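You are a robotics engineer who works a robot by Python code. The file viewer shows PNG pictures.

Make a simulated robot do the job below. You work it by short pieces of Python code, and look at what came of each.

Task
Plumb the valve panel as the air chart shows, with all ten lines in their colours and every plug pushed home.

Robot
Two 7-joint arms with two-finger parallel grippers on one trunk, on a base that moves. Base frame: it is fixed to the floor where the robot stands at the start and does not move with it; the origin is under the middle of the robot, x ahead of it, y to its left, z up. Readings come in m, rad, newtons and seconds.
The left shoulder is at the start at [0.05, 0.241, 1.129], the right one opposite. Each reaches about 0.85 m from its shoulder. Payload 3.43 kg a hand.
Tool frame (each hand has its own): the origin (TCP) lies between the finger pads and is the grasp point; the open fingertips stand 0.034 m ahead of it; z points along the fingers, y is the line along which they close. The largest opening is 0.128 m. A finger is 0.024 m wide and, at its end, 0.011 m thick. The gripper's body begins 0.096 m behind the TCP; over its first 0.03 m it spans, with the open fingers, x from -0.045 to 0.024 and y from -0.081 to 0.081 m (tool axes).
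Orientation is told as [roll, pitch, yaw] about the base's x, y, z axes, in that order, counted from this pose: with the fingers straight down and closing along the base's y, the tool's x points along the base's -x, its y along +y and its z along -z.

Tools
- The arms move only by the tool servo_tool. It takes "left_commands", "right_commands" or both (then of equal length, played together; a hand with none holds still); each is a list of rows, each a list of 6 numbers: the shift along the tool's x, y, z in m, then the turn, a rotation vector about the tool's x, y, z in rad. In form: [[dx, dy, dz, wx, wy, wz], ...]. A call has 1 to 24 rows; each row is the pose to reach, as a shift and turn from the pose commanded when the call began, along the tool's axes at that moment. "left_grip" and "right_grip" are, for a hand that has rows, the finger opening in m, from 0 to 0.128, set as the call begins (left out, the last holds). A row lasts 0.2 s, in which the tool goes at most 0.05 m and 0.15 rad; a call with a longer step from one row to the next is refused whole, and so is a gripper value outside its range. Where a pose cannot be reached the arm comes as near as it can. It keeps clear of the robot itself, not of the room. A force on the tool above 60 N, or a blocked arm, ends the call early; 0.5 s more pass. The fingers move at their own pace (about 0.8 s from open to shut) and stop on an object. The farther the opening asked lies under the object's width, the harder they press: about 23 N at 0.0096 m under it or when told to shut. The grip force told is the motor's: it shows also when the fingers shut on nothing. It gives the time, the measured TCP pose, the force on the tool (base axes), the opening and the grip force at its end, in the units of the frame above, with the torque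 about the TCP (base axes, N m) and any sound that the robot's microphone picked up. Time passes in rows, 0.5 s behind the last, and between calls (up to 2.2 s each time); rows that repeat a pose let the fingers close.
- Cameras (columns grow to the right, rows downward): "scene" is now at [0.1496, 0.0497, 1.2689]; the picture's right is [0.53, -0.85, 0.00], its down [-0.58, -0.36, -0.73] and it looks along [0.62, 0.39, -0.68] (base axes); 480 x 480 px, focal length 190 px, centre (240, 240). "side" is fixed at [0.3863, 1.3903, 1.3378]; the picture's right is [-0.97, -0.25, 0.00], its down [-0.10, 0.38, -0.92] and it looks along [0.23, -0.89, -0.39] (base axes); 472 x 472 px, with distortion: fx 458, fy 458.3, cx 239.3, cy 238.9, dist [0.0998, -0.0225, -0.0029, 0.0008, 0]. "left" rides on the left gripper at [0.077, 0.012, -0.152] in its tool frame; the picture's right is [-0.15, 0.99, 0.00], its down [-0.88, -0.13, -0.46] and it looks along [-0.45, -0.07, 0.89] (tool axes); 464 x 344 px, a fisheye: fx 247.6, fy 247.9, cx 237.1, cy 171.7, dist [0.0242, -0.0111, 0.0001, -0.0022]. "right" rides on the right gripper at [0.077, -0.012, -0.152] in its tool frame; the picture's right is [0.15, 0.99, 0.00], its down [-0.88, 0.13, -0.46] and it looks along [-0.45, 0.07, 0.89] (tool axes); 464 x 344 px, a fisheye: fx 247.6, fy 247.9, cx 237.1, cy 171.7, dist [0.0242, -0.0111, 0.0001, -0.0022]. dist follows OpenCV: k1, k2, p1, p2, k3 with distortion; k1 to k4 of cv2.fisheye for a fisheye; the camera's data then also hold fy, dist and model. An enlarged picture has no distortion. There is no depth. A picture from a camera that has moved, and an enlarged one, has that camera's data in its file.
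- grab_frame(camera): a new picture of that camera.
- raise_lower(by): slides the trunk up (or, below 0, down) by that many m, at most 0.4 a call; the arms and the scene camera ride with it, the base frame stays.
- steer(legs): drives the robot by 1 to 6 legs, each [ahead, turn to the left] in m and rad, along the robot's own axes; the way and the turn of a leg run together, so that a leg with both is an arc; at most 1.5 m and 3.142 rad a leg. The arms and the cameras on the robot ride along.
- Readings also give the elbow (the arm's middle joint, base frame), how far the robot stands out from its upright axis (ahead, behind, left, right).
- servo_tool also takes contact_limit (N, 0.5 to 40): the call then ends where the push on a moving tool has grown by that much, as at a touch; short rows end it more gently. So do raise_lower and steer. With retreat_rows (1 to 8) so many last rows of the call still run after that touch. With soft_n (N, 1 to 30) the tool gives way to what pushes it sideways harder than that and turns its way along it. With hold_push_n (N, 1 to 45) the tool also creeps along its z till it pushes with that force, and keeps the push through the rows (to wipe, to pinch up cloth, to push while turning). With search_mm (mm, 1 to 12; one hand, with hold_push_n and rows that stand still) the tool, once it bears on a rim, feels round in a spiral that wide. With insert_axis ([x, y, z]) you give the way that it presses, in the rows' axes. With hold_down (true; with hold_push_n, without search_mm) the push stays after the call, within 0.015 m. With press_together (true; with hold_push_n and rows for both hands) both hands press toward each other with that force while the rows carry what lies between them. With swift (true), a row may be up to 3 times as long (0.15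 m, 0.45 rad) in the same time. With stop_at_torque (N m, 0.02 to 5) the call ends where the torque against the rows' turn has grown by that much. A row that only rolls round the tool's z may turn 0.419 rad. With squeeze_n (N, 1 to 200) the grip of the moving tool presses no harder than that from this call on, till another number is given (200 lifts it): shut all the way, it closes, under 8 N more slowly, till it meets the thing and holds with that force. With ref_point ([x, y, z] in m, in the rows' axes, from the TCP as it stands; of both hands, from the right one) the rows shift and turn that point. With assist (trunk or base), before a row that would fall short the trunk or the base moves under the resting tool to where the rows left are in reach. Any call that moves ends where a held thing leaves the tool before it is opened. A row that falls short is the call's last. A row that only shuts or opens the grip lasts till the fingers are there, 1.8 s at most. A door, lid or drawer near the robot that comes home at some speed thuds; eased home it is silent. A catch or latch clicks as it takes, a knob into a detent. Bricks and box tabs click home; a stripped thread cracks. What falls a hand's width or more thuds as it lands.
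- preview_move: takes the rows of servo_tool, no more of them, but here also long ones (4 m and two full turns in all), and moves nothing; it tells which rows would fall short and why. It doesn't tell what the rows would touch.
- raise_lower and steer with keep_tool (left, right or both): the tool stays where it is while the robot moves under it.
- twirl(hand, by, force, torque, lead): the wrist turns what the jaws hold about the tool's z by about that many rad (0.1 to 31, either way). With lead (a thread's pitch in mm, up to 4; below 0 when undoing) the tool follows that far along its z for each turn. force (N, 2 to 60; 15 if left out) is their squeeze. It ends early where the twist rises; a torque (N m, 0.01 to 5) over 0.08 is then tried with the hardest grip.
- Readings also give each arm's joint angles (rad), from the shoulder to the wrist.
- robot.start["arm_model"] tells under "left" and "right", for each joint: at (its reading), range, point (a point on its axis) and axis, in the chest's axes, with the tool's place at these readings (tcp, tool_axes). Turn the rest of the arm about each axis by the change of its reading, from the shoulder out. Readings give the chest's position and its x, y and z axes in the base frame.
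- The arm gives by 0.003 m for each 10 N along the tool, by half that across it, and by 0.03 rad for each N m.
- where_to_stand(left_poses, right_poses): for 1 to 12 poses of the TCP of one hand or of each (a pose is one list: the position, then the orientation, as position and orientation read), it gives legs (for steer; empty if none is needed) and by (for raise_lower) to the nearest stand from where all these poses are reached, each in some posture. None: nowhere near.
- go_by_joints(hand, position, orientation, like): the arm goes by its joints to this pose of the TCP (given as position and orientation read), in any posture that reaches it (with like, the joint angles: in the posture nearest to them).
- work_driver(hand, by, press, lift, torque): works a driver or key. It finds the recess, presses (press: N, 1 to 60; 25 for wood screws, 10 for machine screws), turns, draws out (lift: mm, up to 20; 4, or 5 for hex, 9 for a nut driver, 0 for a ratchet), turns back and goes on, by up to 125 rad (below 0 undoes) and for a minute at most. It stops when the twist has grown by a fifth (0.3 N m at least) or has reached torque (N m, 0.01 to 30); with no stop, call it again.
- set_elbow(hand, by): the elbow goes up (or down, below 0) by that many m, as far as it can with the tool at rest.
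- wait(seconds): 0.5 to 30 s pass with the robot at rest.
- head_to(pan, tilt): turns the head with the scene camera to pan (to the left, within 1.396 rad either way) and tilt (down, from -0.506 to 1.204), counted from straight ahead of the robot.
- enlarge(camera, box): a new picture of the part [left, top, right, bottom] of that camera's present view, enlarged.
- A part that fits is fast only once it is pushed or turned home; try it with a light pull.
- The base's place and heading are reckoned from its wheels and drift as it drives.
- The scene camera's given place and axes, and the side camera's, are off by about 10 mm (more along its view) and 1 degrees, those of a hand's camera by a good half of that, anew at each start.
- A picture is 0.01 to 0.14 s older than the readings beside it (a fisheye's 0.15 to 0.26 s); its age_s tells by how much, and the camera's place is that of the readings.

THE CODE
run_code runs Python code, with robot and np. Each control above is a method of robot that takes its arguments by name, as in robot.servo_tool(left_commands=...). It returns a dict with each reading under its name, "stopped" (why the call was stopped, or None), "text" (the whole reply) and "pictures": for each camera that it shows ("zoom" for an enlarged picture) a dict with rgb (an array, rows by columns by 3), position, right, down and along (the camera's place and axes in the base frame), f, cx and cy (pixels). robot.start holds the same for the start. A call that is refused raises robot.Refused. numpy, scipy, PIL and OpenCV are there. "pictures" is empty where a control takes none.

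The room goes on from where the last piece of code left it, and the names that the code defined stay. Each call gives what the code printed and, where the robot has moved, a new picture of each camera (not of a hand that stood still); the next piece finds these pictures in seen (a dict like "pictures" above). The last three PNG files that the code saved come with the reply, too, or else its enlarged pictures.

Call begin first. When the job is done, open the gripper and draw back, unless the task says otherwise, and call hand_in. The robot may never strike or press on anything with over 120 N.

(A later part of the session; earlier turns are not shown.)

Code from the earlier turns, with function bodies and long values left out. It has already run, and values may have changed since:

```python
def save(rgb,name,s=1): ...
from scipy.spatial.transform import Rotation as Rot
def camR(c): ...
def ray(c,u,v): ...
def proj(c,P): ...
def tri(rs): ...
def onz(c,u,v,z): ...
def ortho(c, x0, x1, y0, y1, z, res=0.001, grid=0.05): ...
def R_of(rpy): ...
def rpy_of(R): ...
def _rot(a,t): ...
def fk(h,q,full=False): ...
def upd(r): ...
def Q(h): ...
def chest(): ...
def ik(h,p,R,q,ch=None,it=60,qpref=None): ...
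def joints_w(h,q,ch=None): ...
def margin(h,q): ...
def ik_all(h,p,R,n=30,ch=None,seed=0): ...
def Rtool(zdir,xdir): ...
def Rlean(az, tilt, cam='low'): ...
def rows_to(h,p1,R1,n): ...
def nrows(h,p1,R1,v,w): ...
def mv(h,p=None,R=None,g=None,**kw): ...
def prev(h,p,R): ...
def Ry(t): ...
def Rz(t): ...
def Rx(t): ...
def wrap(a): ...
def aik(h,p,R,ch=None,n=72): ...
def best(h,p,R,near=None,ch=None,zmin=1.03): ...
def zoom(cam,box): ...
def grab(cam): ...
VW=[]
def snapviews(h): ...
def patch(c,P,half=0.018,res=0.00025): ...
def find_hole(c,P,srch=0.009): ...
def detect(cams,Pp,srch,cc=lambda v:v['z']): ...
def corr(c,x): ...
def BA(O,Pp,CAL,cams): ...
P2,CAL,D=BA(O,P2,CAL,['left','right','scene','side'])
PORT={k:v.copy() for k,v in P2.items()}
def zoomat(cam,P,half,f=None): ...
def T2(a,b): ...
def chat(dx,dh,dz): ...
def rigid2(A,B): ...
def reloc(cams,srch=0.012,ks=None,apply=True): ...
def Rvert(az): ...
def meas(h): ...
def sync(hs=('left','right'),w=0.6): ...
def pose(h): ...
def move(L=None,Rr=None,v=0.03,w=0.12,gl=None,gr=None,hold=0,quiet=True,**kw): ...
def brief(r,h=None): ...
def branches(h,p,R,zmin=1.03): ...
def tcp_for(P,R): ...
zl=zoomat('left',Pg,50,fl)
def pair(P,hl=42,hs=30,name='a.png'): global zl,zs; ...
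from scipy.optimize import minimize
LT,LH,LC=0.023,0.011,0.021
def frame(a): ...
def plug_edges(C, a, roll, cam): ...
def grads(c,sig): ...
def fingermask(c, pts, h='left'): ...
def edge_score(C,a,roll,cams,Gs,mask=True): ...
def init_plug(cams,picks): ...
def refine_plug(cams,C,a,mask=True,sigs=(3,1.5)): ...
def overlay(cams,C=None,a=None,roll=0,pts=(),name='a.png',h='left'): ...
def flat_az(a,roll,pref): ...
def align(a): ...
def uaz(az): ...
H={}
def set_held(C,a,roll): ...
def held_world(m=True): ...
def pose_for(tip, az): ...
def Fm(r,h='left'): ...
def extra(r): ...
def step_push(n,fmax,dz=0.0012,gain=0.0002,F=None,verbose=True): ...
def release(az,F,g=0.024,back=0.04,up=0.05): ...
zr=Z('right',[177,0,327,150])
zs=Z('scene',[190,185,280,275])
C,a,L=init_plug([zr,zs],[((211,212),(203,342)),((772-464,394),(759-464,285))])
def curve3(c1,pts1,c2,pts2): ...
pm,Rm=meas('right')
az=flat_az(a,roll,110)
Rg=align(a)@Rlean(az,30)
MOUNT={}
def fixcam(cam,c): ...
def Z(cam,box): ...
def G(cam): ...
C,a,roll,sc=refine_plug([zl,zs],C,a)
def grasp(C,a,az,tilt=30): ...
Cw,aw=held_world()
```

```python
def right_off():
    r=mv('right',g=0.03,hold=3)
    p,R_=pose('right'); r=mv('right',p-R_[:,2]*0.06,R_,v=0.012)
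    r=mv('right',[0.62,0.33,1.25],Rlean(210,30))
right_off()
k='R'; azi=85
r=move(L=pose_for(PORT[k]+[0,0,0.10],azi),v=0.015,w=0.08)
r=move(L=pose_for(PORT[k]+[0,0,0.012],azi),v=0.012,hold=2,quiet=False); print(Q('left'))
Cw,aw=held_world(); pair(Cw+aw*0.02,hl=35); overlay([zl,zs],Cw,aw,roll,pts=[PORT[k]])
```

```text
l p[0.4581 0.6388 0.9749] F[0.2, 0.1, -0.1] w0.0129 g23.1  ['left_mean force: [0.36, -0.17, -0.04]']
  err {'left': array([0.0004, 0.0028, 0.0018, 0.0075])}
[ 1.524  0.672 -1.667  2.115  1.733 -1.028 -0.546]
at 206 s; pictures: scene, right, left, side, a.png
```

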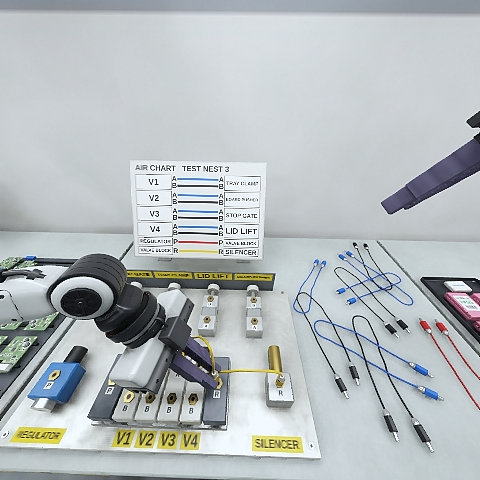

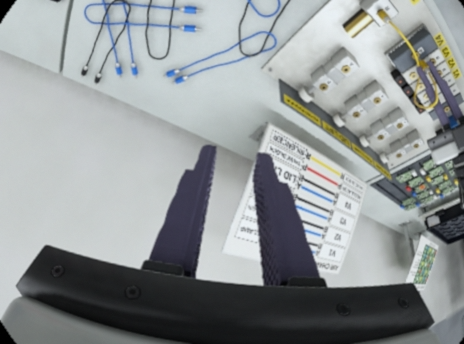

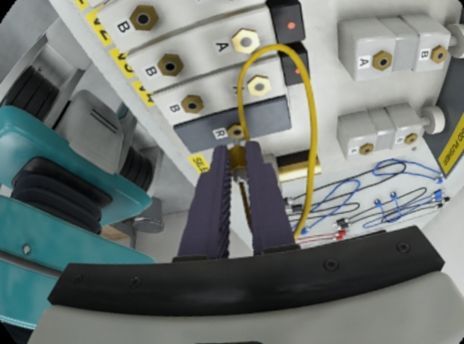

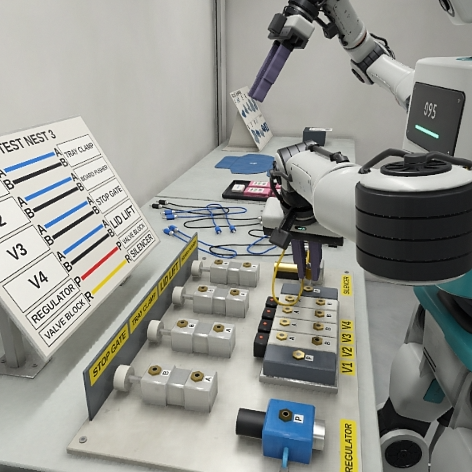

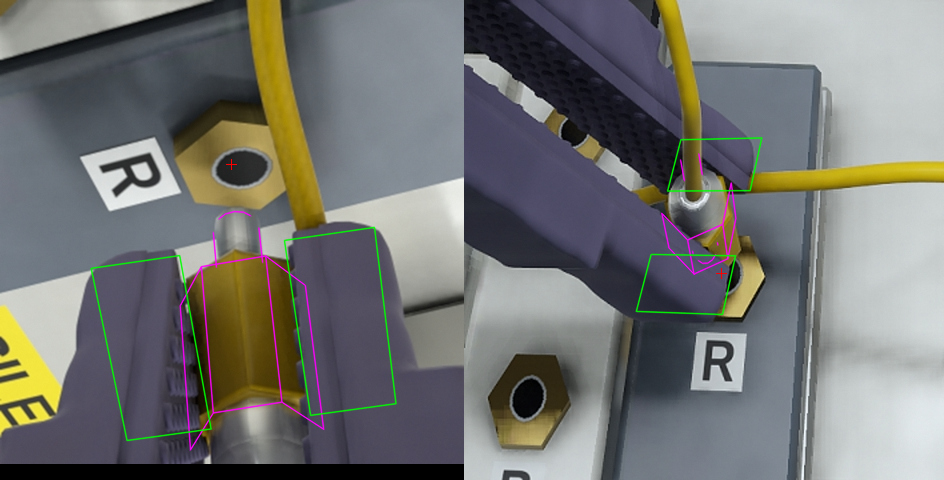

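```python
r=move(L=pose_for(PORT[k]+[0,0,0.08],azi),v=0.015)
r=move(L=pose_for([0.47,0.82,1.02],70),v=0.012,quiet=False)
zs=Z('scene',[100,280,320,470]); zr=Z('right',[314,0,464,150]); overlay([zs,zr],h=None)
```

```text
l p[0.4749 0.8386 1.0707] F[0.0, 0.1, 0.3] w0.0129 g22.6  
  err {'left': array([-0.0009,  0.0026,  0.0025,  0.0094])}
at 212 s; pictures: scene, left, side, a.png
```

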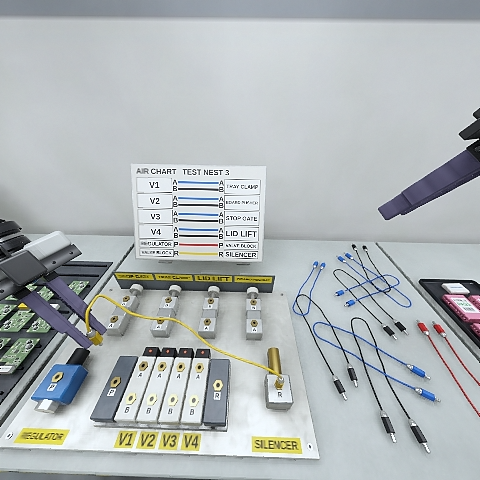

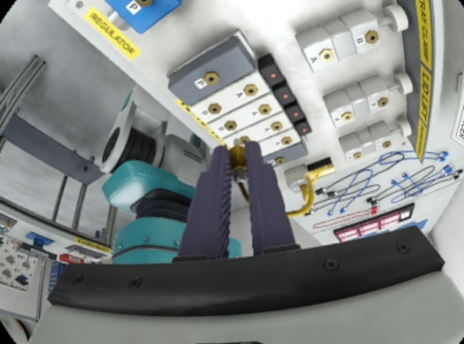

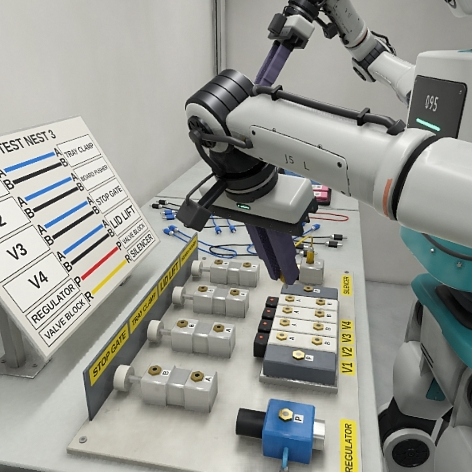

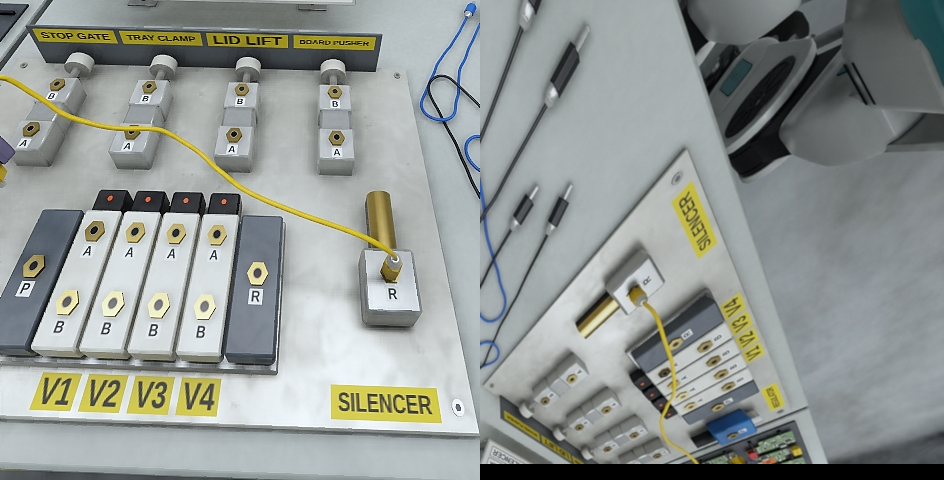

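```python
ims=[]
for P in ([0.44,0.72,1.03],[0.43,0.64,1.0],PORT[k]+[0,0,0.035]):
    r=move(L=pose_for(P,80),v=0.015,hold=1)
    ims.append(Z('scene',[140,270,320,450]))
overlay(ims,h=None)
```

```text
at 218 s; pictures: scene, right, left, side, a.png
```

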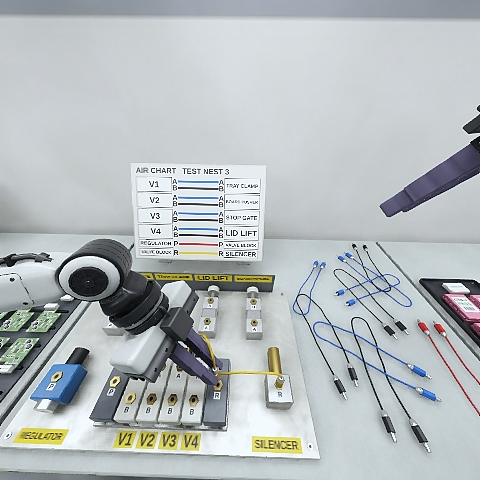

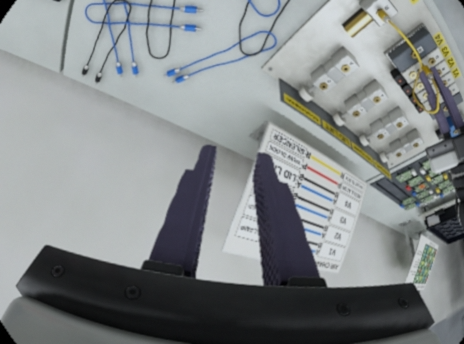

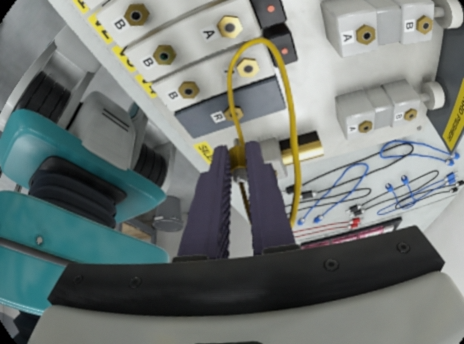

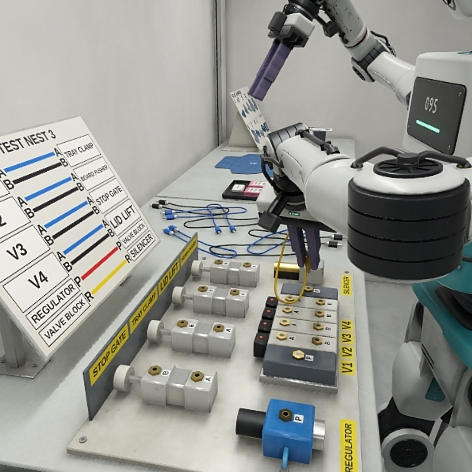

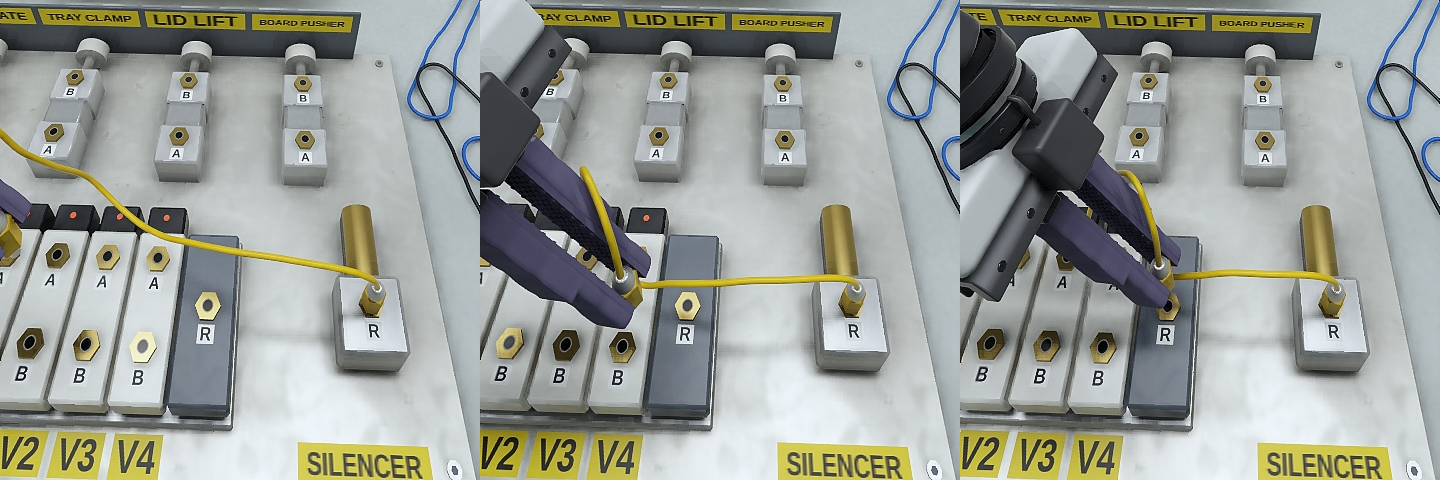

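```python
zl=Z('left',[190,20,330,160]); zs=Z('scene',[180,330,290,440]); zd=Z('side',[255,225,345,315])
overlay([zl,zs,zd],pts=[PORT['R']])
```

```text
at 218 s; pictures: a.png
```

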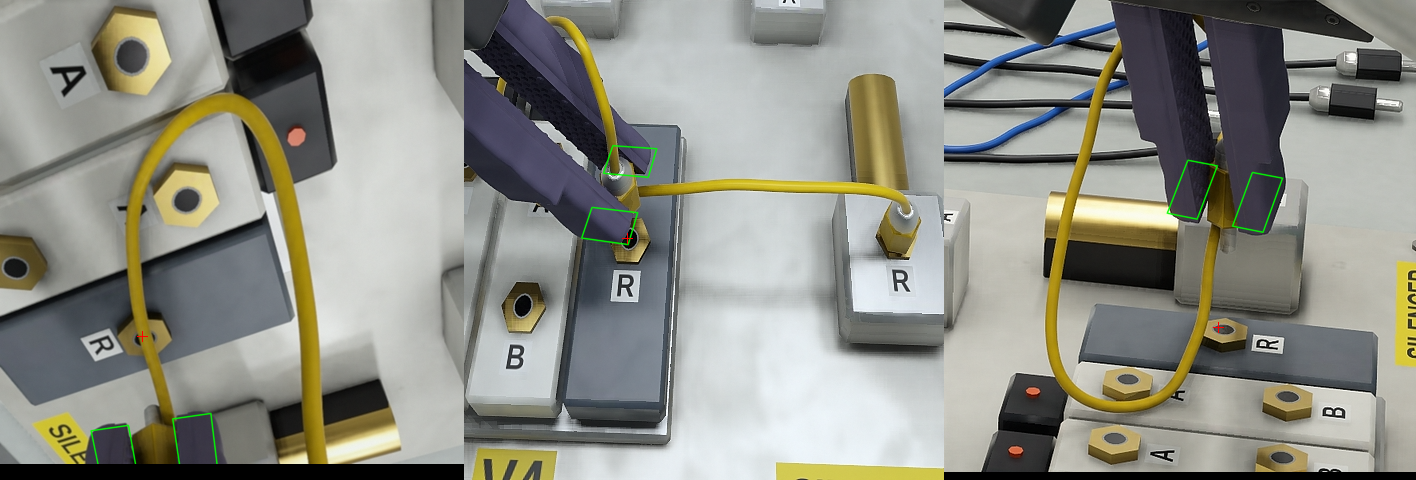

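```python
for d in ([-0.035,0,0.035],[-0.035,0,0.006],[0,0,0.006]):
    r=move(L=pose_for(PORT[k]+d,85),v=0.008,hold=1)
upd(robot.wait(seconds=0.5))
Cw,aw=held_world(); zl=zoomat('left',Cw+aw*0.02,35); zs=Z('scene',[180,330,290,440]); zd=Z('side',[255,225,345,315])
overlay([zl,zs,zd],Cw,aw,0.5,pts=[PORT['R']])
```

```text
at 223 s; pictures: scene, left, side, a.png
```

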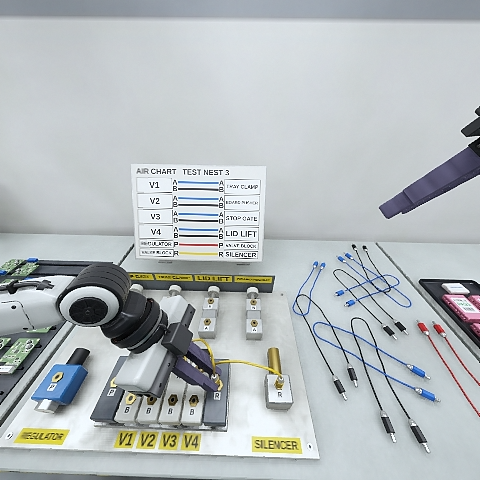

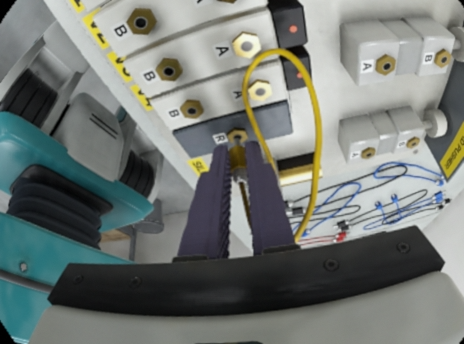

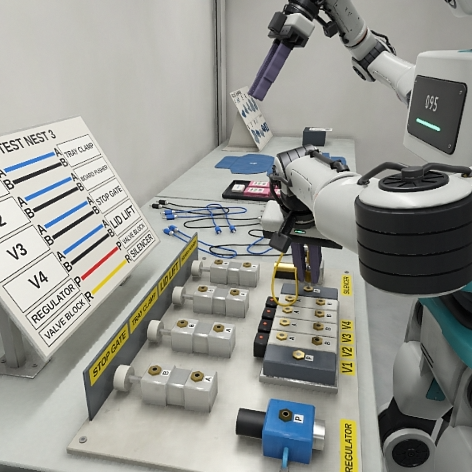

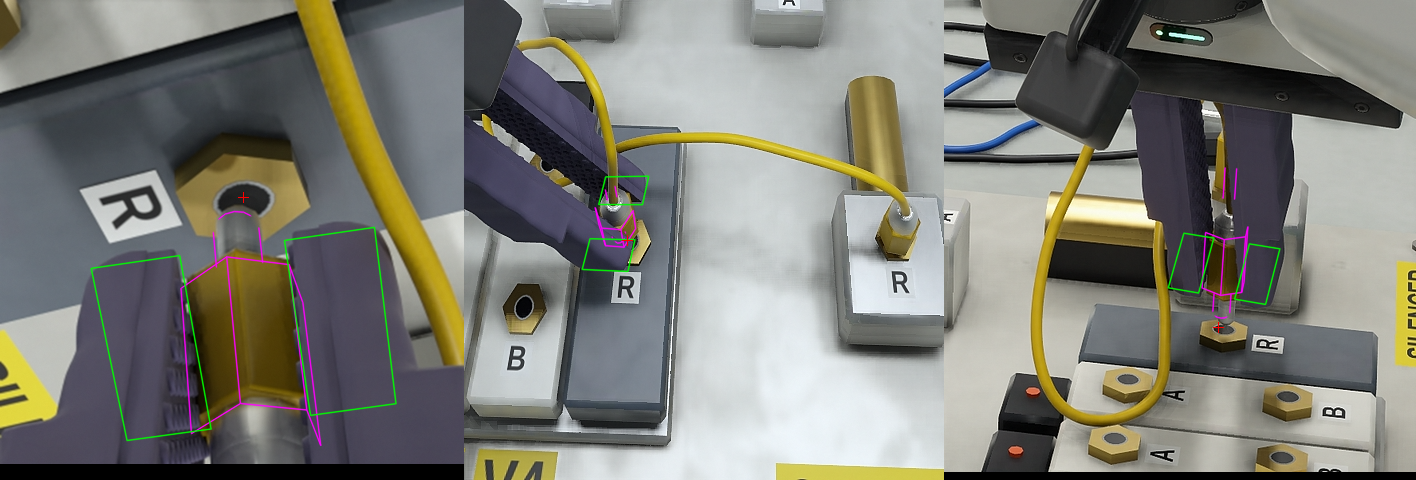

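```python
def refine_held(c):
    # small in-hand correction from the hand camera alone: across the ray only
    Cw,aw=held_world(); pm,Rm=meas('left'); d=Cw-c['position']; d/=np.linalg.norm(d); e1=Rm[:,1]; e2=np.cross(d,e1); e2/=np.linalg.norm(e2)
    a_,u,v=frame(aw); n=Rm[:,1]; roll=np.arctan2(n@v,n@u)+np.pi/6
    x=np.zeros(3); un=lambda x:(Cw+(e1*x[0]+e2*x[1])*1e-3,(aw+e1*x[2]*0.03)/np.linalg.norm(aw+e1*x[2]*0.03),roll)
    for sig in (5,2):
        Gs=[grads(c,sig)]; f=lambda x:-edge_score(*un(x),[c],Gs)+0.01*(x@x)
        x=minimize(f,x,method='Nelder-Mead',options=dict(initial_simplex=x+np.vstack([np.zeros(3),np.eye(3)*sig*0.15]),maxfev=150,xatol=0.03,fatol=1e-3)).x
    return un(x)+(x,)
def insert(k,dxy=(0,0),fmax=17):
    pc,Rc=pose('left'); Cw,aw=held_world(); h0=(Cw+aw*LT)[2]-PORT[k][2]
    r=mv('left',pc+[dxy[0],dxy[1],0],Rc,hold=1)
    r=mv('left',pc+[dxy[0],dxy[1],-(h0-0.001)],Rc,v=0.003,hold=1)
    F=np.zeros(3); snap=False; z0=PORT[k][2]; prevz=None; tr=[]
    for i in range(30):
        F,log=step_push(1,99,dz=0.0015,F=F,verbose=False)
        if not log: return False,F
        z,_,ex=log[0]; d=(z0-z)*1000; tr.append('%.1f:%s%s'%(d,np.round(F,0).astype(int).tolist(),'*'+str(ex) if ex else ''))
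        snap|=any('snap' in e for e in ex)
        if d<3 and F[2]>7: print(' '.join(tr)); print('on the rim'); return False,F
        if F[2]>(15 if snap else 20): break
    print(' '.join(tr)); Cw,aw=held_world(); print('snap',snap,'tip-port',Cw+aw*LT-PORT[k])
    return snap,F
Cw,aw,rl,x=refine_held(zl); print(x); tip=Cw+aw*LT; hole=onz(zl,245,203,PORT[k][2]); print(tip,hole,hole-tip,find_hole(zl,PORT[k],0.004))
ok,F=insert(k,(hole-tip)[:2])
pair(PORT[k]+[0,0,0.008],hl=30);
```

```text
[ 0.7608 -0.6708 -0.8093]
[0.4556 0.6229 0.9197] [0.4563 0.6181 0.9129] [ 0.0006 -0.0048 -0.0068] (array([243.8097, 199.3023]), array([0.4563, 0.6188, 0.9129]))
-2.6:[-1, 1, 5] -2.6:[0, 0, 8]
on the rim
at 225 s; pictures: scene, left, side, a.png
```

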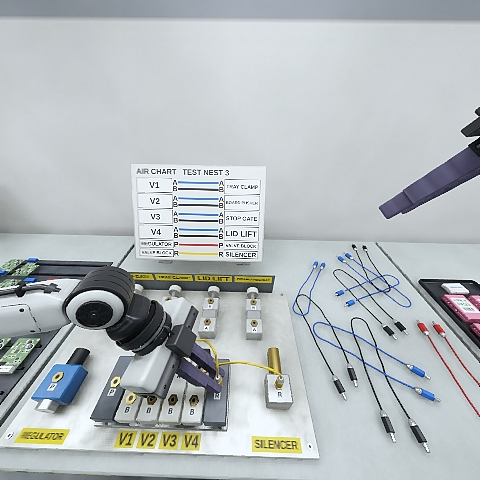

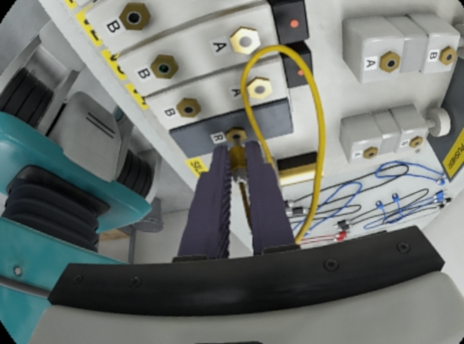

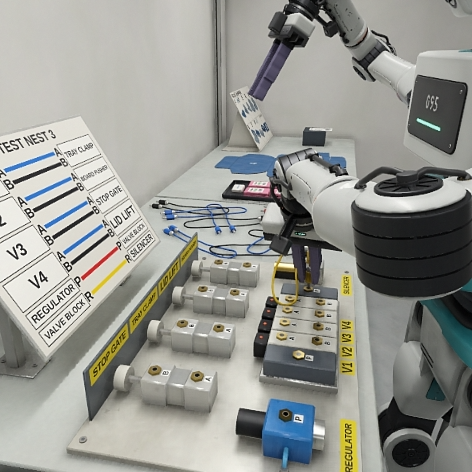

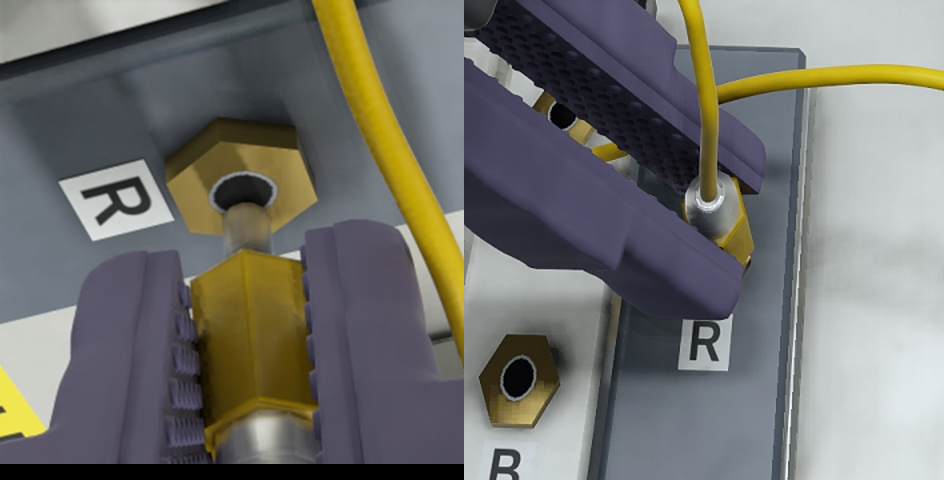

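```python
def fix_depth(k):
    # tip is touching the port's top face: slide the in-hand model along the camera ray so that it does
    c=G('left'); Cw,aw=held_world(); tip=Cw+aw*LT; d=tip-c['position']; d/=np.linalg.norm(d)
    s=(PORT[k][2]-tip[2])/d[2]; H['C']=H['C']+(d*s)@meas('left')[1]; print('depth fix %.4f'%s)
def aim(k,show=False):
    global zl
    Cw,aw=held_world(); zl=zoomat('left',Cw+aw*0.02,35)
    Cw,aw,rl,x=refine_held(zl); tip=Cw+aw*LT; o=find_hole(zl,PORT[k],0.005)
    hole=o[1] if o is not None else PORT[k]
    print('aim',k,'fit',np.round(x,1),'hole-map',None if o is None else np.round((hole-PORT[k])*1000,1),'hole-tip',np.round((hole-tip)*1000,1))
    if show: overlay([zl,zoomat('scene',PORT[k]+[0,0,0.02],45)],Cw,aw,rl,pts=[hole],h=None)
    return (hole-tip)[:2],o is not None
fix_depth(k)
pc,Rc=pose('left'); r=mv('left',pc+[0,0,0.012],Rc,v=0.005,hold=2)
d,okh=aim(k,True)
ok,F=insert(k,d)
pair(PORT[k]+[0,0,0.008],hl=30,name='b.png');
```

```text
depth fix 0.0039
aim R fit [ 1.  -0.6 -1.1] hole-map [-0.7 -2.1  0. ] hole-tip [ 1.3  3.3 -7.6]
-0.1:[0, 0, 0] 1.7:[-1, 0, 0] 2.4:[-1, 0, 1] 4.1:[0, 0, 4] 6.0:[0, 0, 4] 6.4:[0, 0, 4] 7.5:[-1, 0, 7] 7.2:[-1, 0, 10] 7.4:[-1, 0, 11] 7.4:[-1, 0, 11] 11.0:[1, 0, 11]*['heard: snap'] 13.2:[0, 0, 10] 13.3:[0, 0, 13] 13.4:[-1, -1, 15]
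snap True tip-port [-0.0006 -0.0021 -0.0134]
at 238 s; pictures: scene, left, side, a.png, b.png
```

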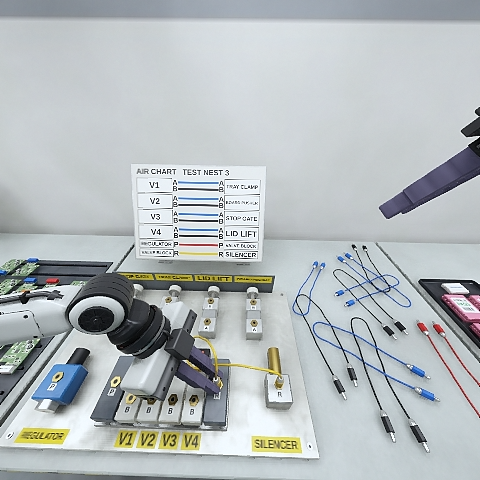

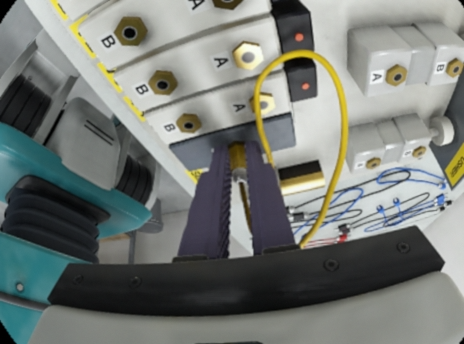

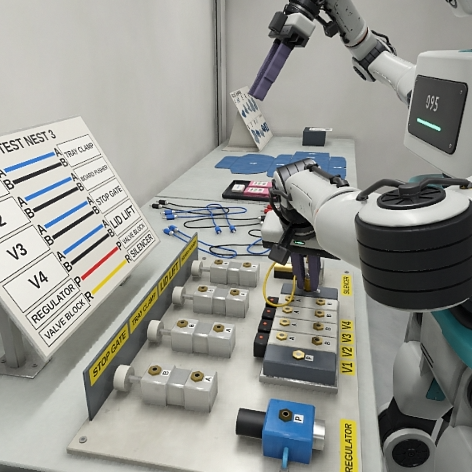

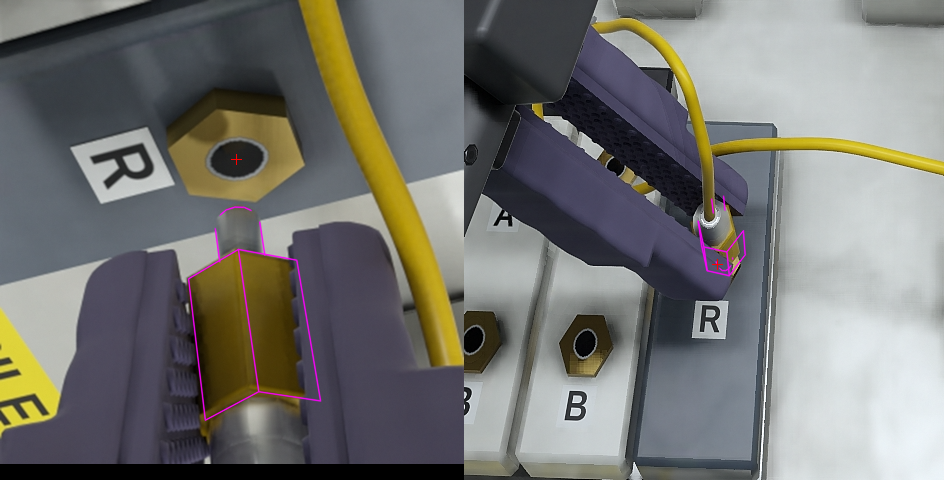

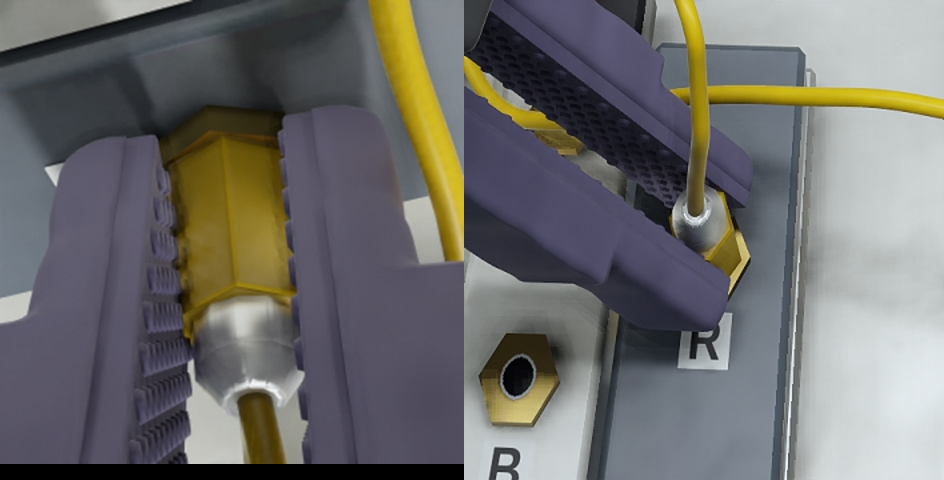

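```python
r=release(85,F,back=0.06,up=0.035); brief(r,'left')
z1=zoomat('left',PORT[k]+[0,0,0.015],60)
pc,Rc=pose('left'); r=mv('left',pc+uaz(85)*0.1+[0,0,0.06],Rc,v=0.015,quiet=False)
r=mv('left',[0.48,0.9,1.12],Rlean(90,30))
overlay([z1,Z('scene',[150,280,320,450])],h=None)
```

```text
release at [ 1.36 -2.    3.79]
l p[0.4576 0.6359 0.9555] F[0.0, -0.2, 0.0] w0.0240 g0.1  ['left_mean force: [-0.02, -0.15, 0.04]']
  err {'left': array([-0.0004,  0.0013,  0.0081,  0.0085])}
l p[0.4619 0.6979 0.9839] F[-0.1, 0.4, -0.9] w0.0240 g0.0  ['left_mean force: [0.3, 0.08, -0.12]']
l p[0.4731 0.7956 1.0451] F[0.3, 0.4, 0.8] w0.0240 g0.1  
  err {'left': array([0.0011, 0.0016, 0.0027, 0.0085])}
at 248 s; pictures: scene, left, side, a.png
```

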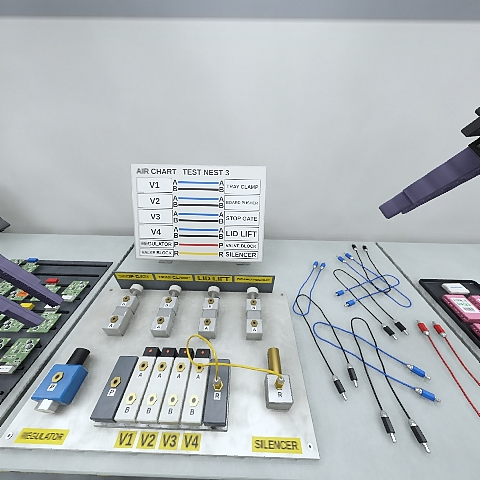

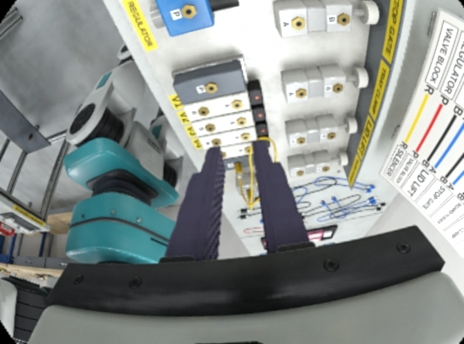

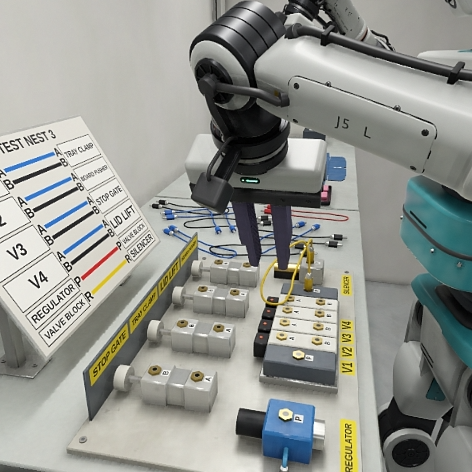

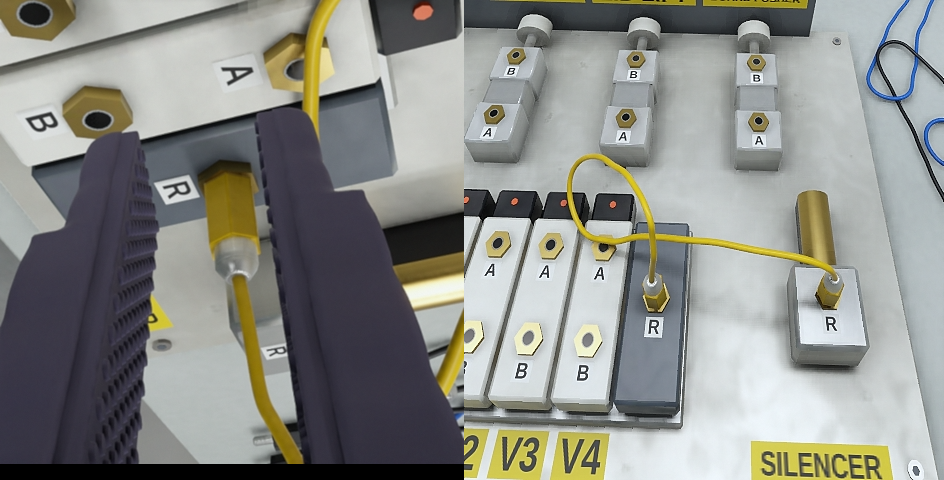

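```python
p=np.array([0.62,0.35,1.25]); R=Rlean(230,30)
print(branches('right',p,R))
qs,E=aik('right',p,R); qq=qs[np.argmin(np.linalg.norm(qs-np.array([2.2,1.1,-1.5,1.9,1.8,-1.5,0.3]),axis=1))]; print(qq)
r=upd(robot.go_by_joints(hand='right',position=list(map(float,p)),orientation=list(map(float,rpy_of(R))),like=list(map(float,qq)))); brief(r); print(Q('right'))
sync()
r=mv('right',[0.52,0.53,1.08],Rlean(265,35),hold=2,quiet=False); print(Q('right'))
zr=zoomat('right',[0.5,0.64,0.96],75); zs=zoomat('scene',[0.5,0.62,0.96],50); zd=Z('side',[250,230,340,320])
overlay([zr,zs,zd],h=None)
```

```text
[(0.18, [0.2, 2.4, 0.0, 2.0, -0.5, 1.0, 2.8], np.float64(1.46)), (0.53, [0.1, 2.0, 0.4, 2.0, 2.2, -1.3, -0.1], np.float64(1.38))]
[ 2.0537  1.3342 -1.3189  1.983   1.9325 -1.6476  0.1525]
l p[0.4794 0.9025 1.1216] F[-0.3, -0.3, 0.4] w0.0240 g0.0 | r p[0.6203 0.3495 1.2533] F[-0.4, 0.0, 0.1] w0.0300 g0.0  
[ 2.086  1.325 -1.347  1.972  1.937 -1.649  0.155]
r p[0.5165 0.5303 1.078 ] F[-0.4, 0.1, -0.4] w0.0300 g0.1  ['right_mean force: [-0.14, 0.18, -0.44]']
  err {'right': array([-0.0035,  0.0003, -0.002 ,  0.0054])}
[ 1.688  1.127 -1.532  2.391  1.686 -1.023  0.045]
at 257 s; pictures: scene, right, side, a.png
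```

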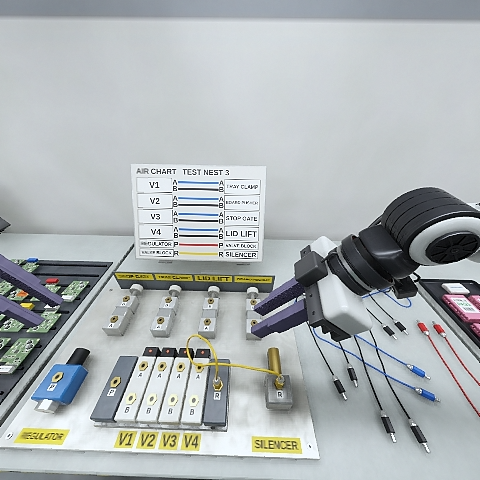

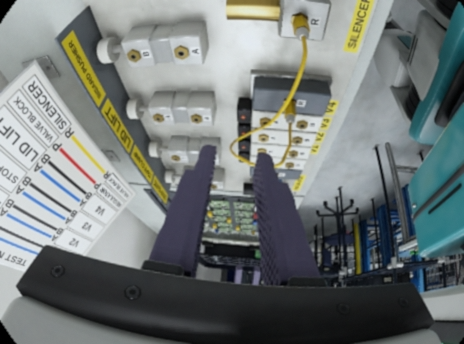

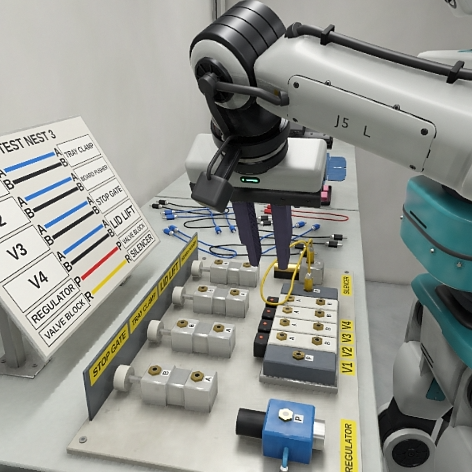

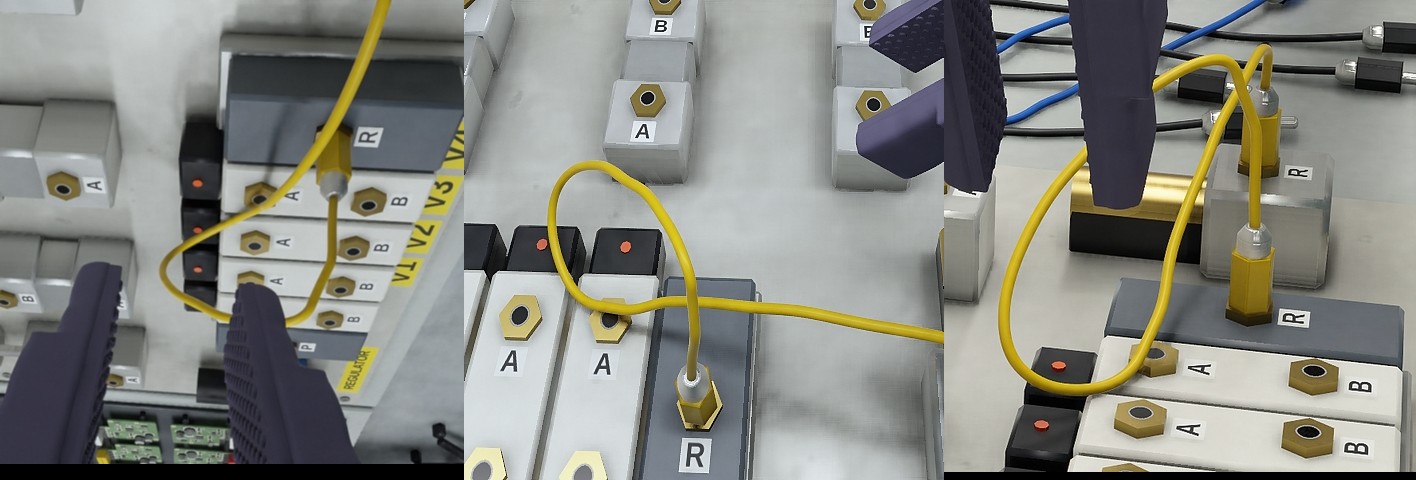

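```python
ps=[(694,350),(690,270),(660,210),(620,175),(590,165),(560,185),(553,230),(570,285),(610,307),(680,301),(790,311),(930,335)]
pd=[(1255,225),(1255,150),(1248,95),(1225,62),(1180,73),(1130,108),(1075,163),(1030,225),(1005,300),(1012,355),(1050,385),(1110,385),(1145,350),(1165,290),(1185,215),(1215,135),(1245,70),(1265,48)]
ps=[(u-464,v) for u,v in ps]; pd=[(u-944,v) for u,v in pd]
for P,e in curve3(zs,ps[:8],zd,pd[:12])+curve3(zs,ps[8:],zd,pd[11:]): print(P,round(e[0],4))
```

```text
[0.4565 0.6167 0.9722] 0.0
[0.471  0.6189 1.0047] 0.0001
[0.4952 0.6361 0.9948] 0.0001
[0.5201 0.6614 0.9674] 0.0
[0.5242 0.6765 0.9641] 0.0006
[0.4974 0.6758 1.0032] 0.0001
[0.473  0.668  1.0226] 0.0
[0.4587 0.6586 1.0156] 0.0002
[0.4897 0.6651 0.9075] 0.0
[0.4608 0.6206 1.0049] 0.0
[0.4666 0.5816 0.9869] 0.0008
[0.472  0.5272 0.9633] 0.0003
at 257 s; pictures: none, as the robot has not moved
```

```python
Pg=np.array([0.497,0.638,0.993]); R=Rlean(222,5)
print(prev('right',Pg+[0,0,0.06],R))
r=mv('right',Pg-R[:,2]*0.06,R,hold=1)
r=mv('right',Pg-R[:,2]*0.024,R,v=0.01,hold=2,quiet=False)
overlay([zoomat('right',Pg,50),zoomat('scene',Pg,50),Z('side',[250,230,340,320])],h='right')
```

```text
every row is in reach
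r p[0.4942 0.637  1.0158] F[-0.1, 0.3, -0.7] w0.0300 g0.1  ['right_mean force: [0.26, -0.19, -0.03]']
  err {'right': array([-0.0012,  0.0004, -0.0011,  0.0033])}
at 260 s; pictures: scene, right, side, a.png
```

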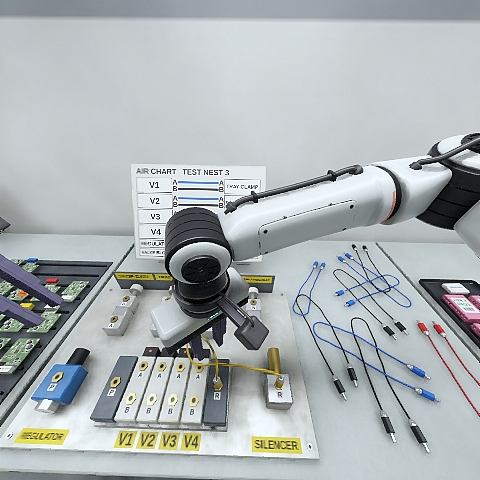

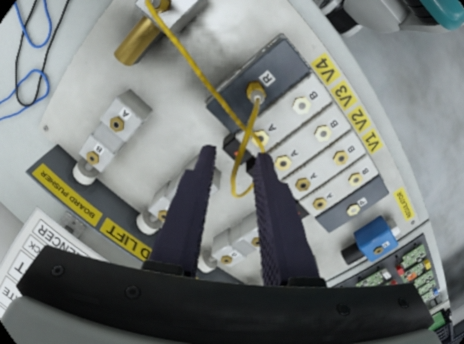

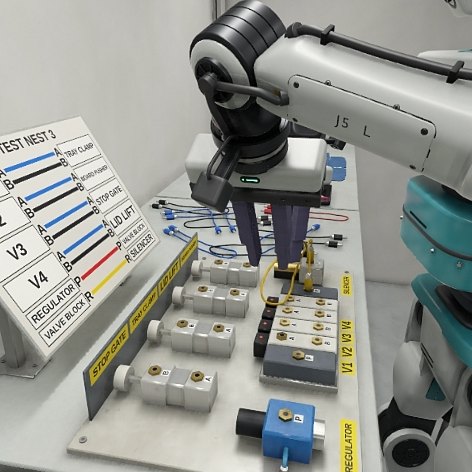

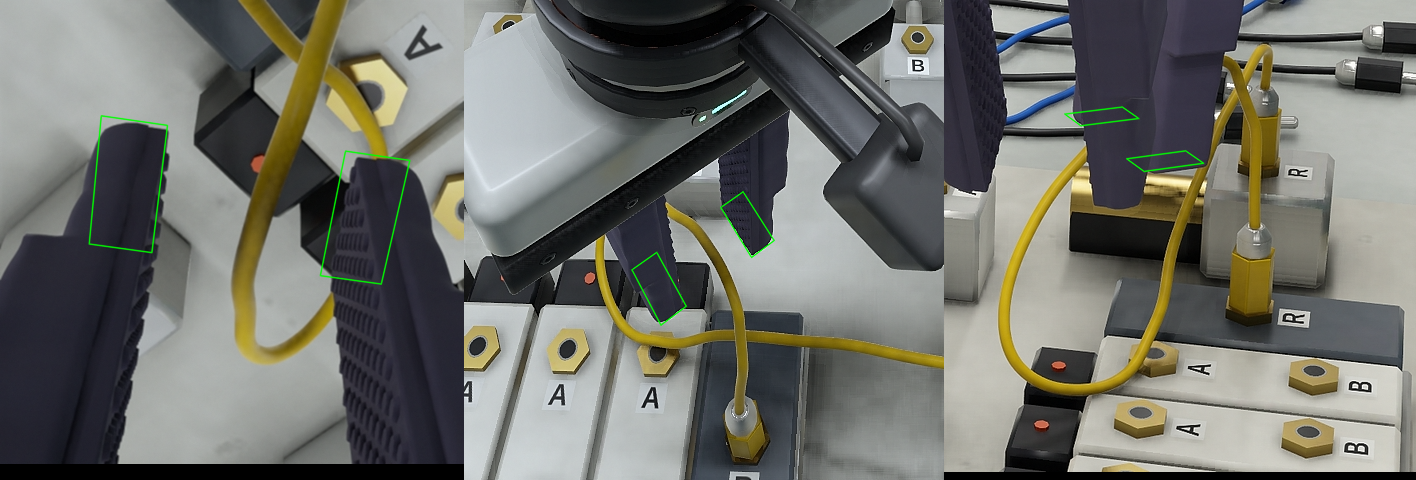

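```python
r=mv('right',g=0.0,hold=4,quiet=False)
p0,R0r=pose('right'); cR_=PORT['R'].copy(); cR_[2]=p0[2]
for th in (-30,-60,-90,-115):
    T=Rz(np.radians(th)); r=mv('right',cR_+T@(p0-cR_)+[0,0,0.005],T@R0r,w=0.1,quiet=False)
    if np.linalg.norm(r['right_wrist_force'])>3: break
overlay([Z('scene',[170,320,290,440]),Z('side',[250,220,350,320])],h='right')
```

```text
r p[0.4942 0.637  1.0156] F[0.2, -0.1, 0.0] w0.0031 g22.3  ['right_mean force: [0.01, 0.02, 0.26]']
  err {'right': array([-0.0012,  0.0004, -0.0013,  0.0033])}
r p[0.4974 0.6136 1.0205] F[0.7, 0.2, -0.1] w0.0031 g22.8  
  err {'right': array([-0.0015, -0.0011, -0.0014,  0.0061])}
r p[0.491  0.5938 1.0209] F[0.0, -0.2, -1.0] w0.0031 g23.1  
  err {'right': array([ 0.    , -0.0002, -0.001 ,  0.0063])}
r p[0.4732 0.5804 1.0214] F[-0.2, 0.4, -0.2] w0.0031 g23.2  
  err {'right': array([-0.0006,  0.0004, -0.0005,  0.0034])}
r p[0.4552 0.5779 1.0213] F[-0.2, 0.2, 0.2] w0.0031 g23.1  
  err {'right': array([-0.0004,  0.0016, -0.0006,  0.0016])}
at 269 s; pictures: scene, right, side, a.png
```

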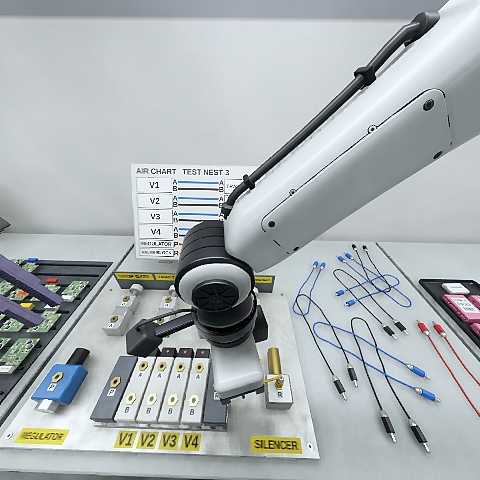

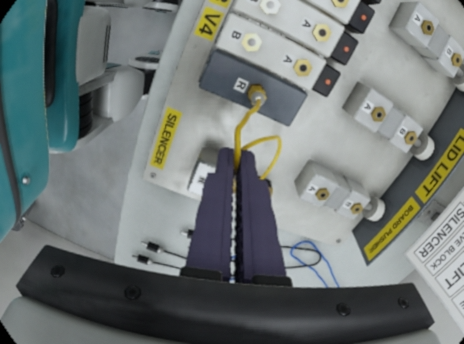

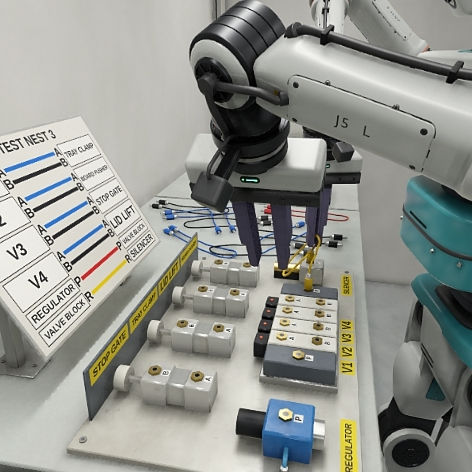

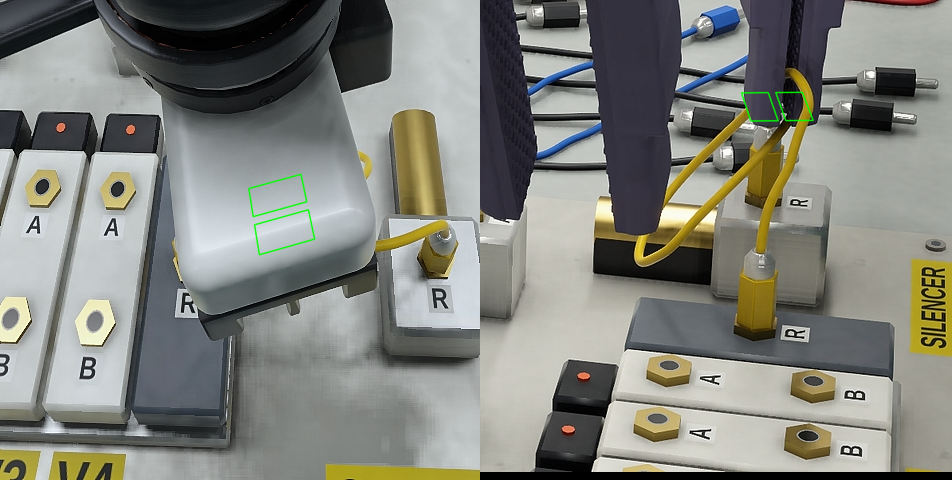

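```python
T=Rz(np.radians(-150)); pt=cR_+T@(p0-cR_)*1.15+[0,0,-0.008]
print(Q('right'),prev('right',pt,T@R0r))
r=mv('right',pt,T@R0r,w=0.08,quiet=False)
r=mv('right',g=0.035,hold=4)
r=mv('right',pt+[0,0,0.09],None,v=0.015)
r=mv('right',[0.6,0.35,1.2],Rlean(180,10))
overlay([Z('scene',[170,320,300,450]),Z('side',[250,220,350,320])],h=None)
```

```text
[ 2.398  0.072 -2.208  2.108  2.215 -0.902  3.018] right hand would fall short: row 8 (row 8: joint 5, 7 at its end (1 is at the shoulder); short by 0.006 m and 0.105 rad; another posture of the arm reaches the last pose; with assist the robot looks for a place from which the rows are in reach)
r p[0.4339 0.5782 1.0103] F[0.3, -0.4, -0.6] w0.0031 g23.4  ['right hand out of reach, approached as far as the arm can: row 8 (row 8: joint 5, 7 at its end (1 is at the shoulder); short by 0.007 m and 0.105 rad)']
  err {'right': array([ 0.0066, -0.001 ,  0.0014,  0.1066])}
r p[0.4306 0.5795 1.0695] F[-0.1, 0.0, -0.6] w0.0355 g0.1  ['right hand out of reach, approached as far as the arm can: row 5 (row 5: joint 5, 7 at its end (1 is at the shoulder); short by 0.015 m and 0.0 rad)']
  err {'right': array([ 0.0033,  0.0003, -0.0294,  0.0129])}
at 277 s; pictures: scene, right, side, a.png
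```

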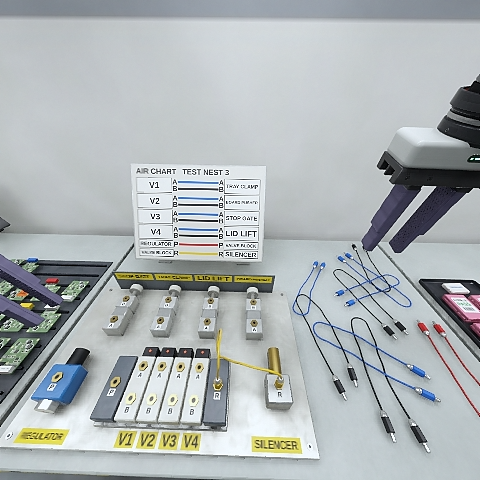

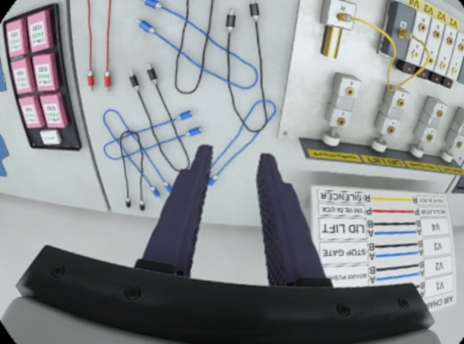

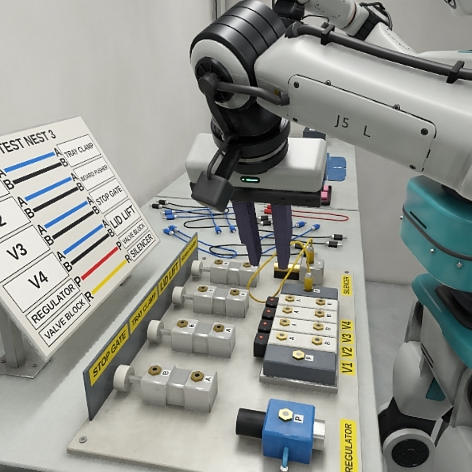

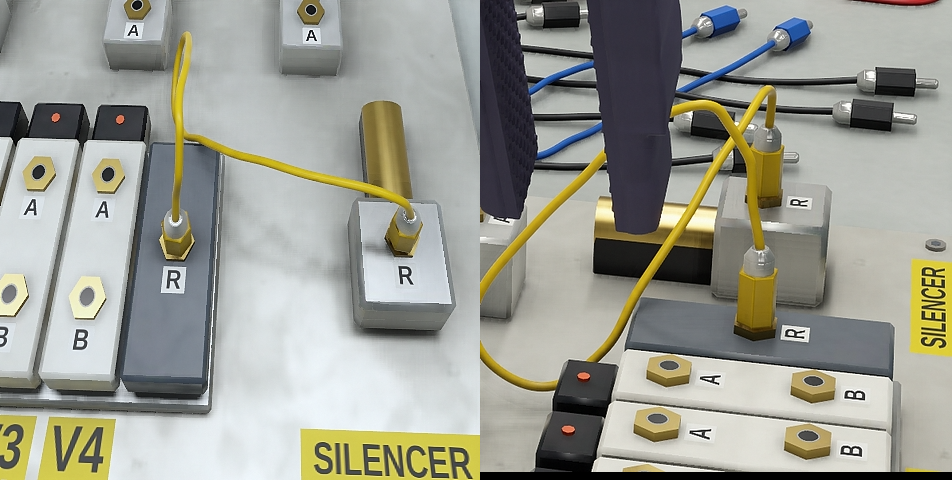

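```python
ZH=0.858
r=mv('right',[0.62,0.27,1.08],Rlean(180,0),g=0.128,hold=3)
f=G('right'); z=zoomat('right',[0.57,0.28,ZH],95,f)
save(ortho(z,0.40,0.76,0.10,0.46,ZH,0.0004,0.02),'a.png')
```

```text
at 279 s; pictures: scene, right, side, a.png
```

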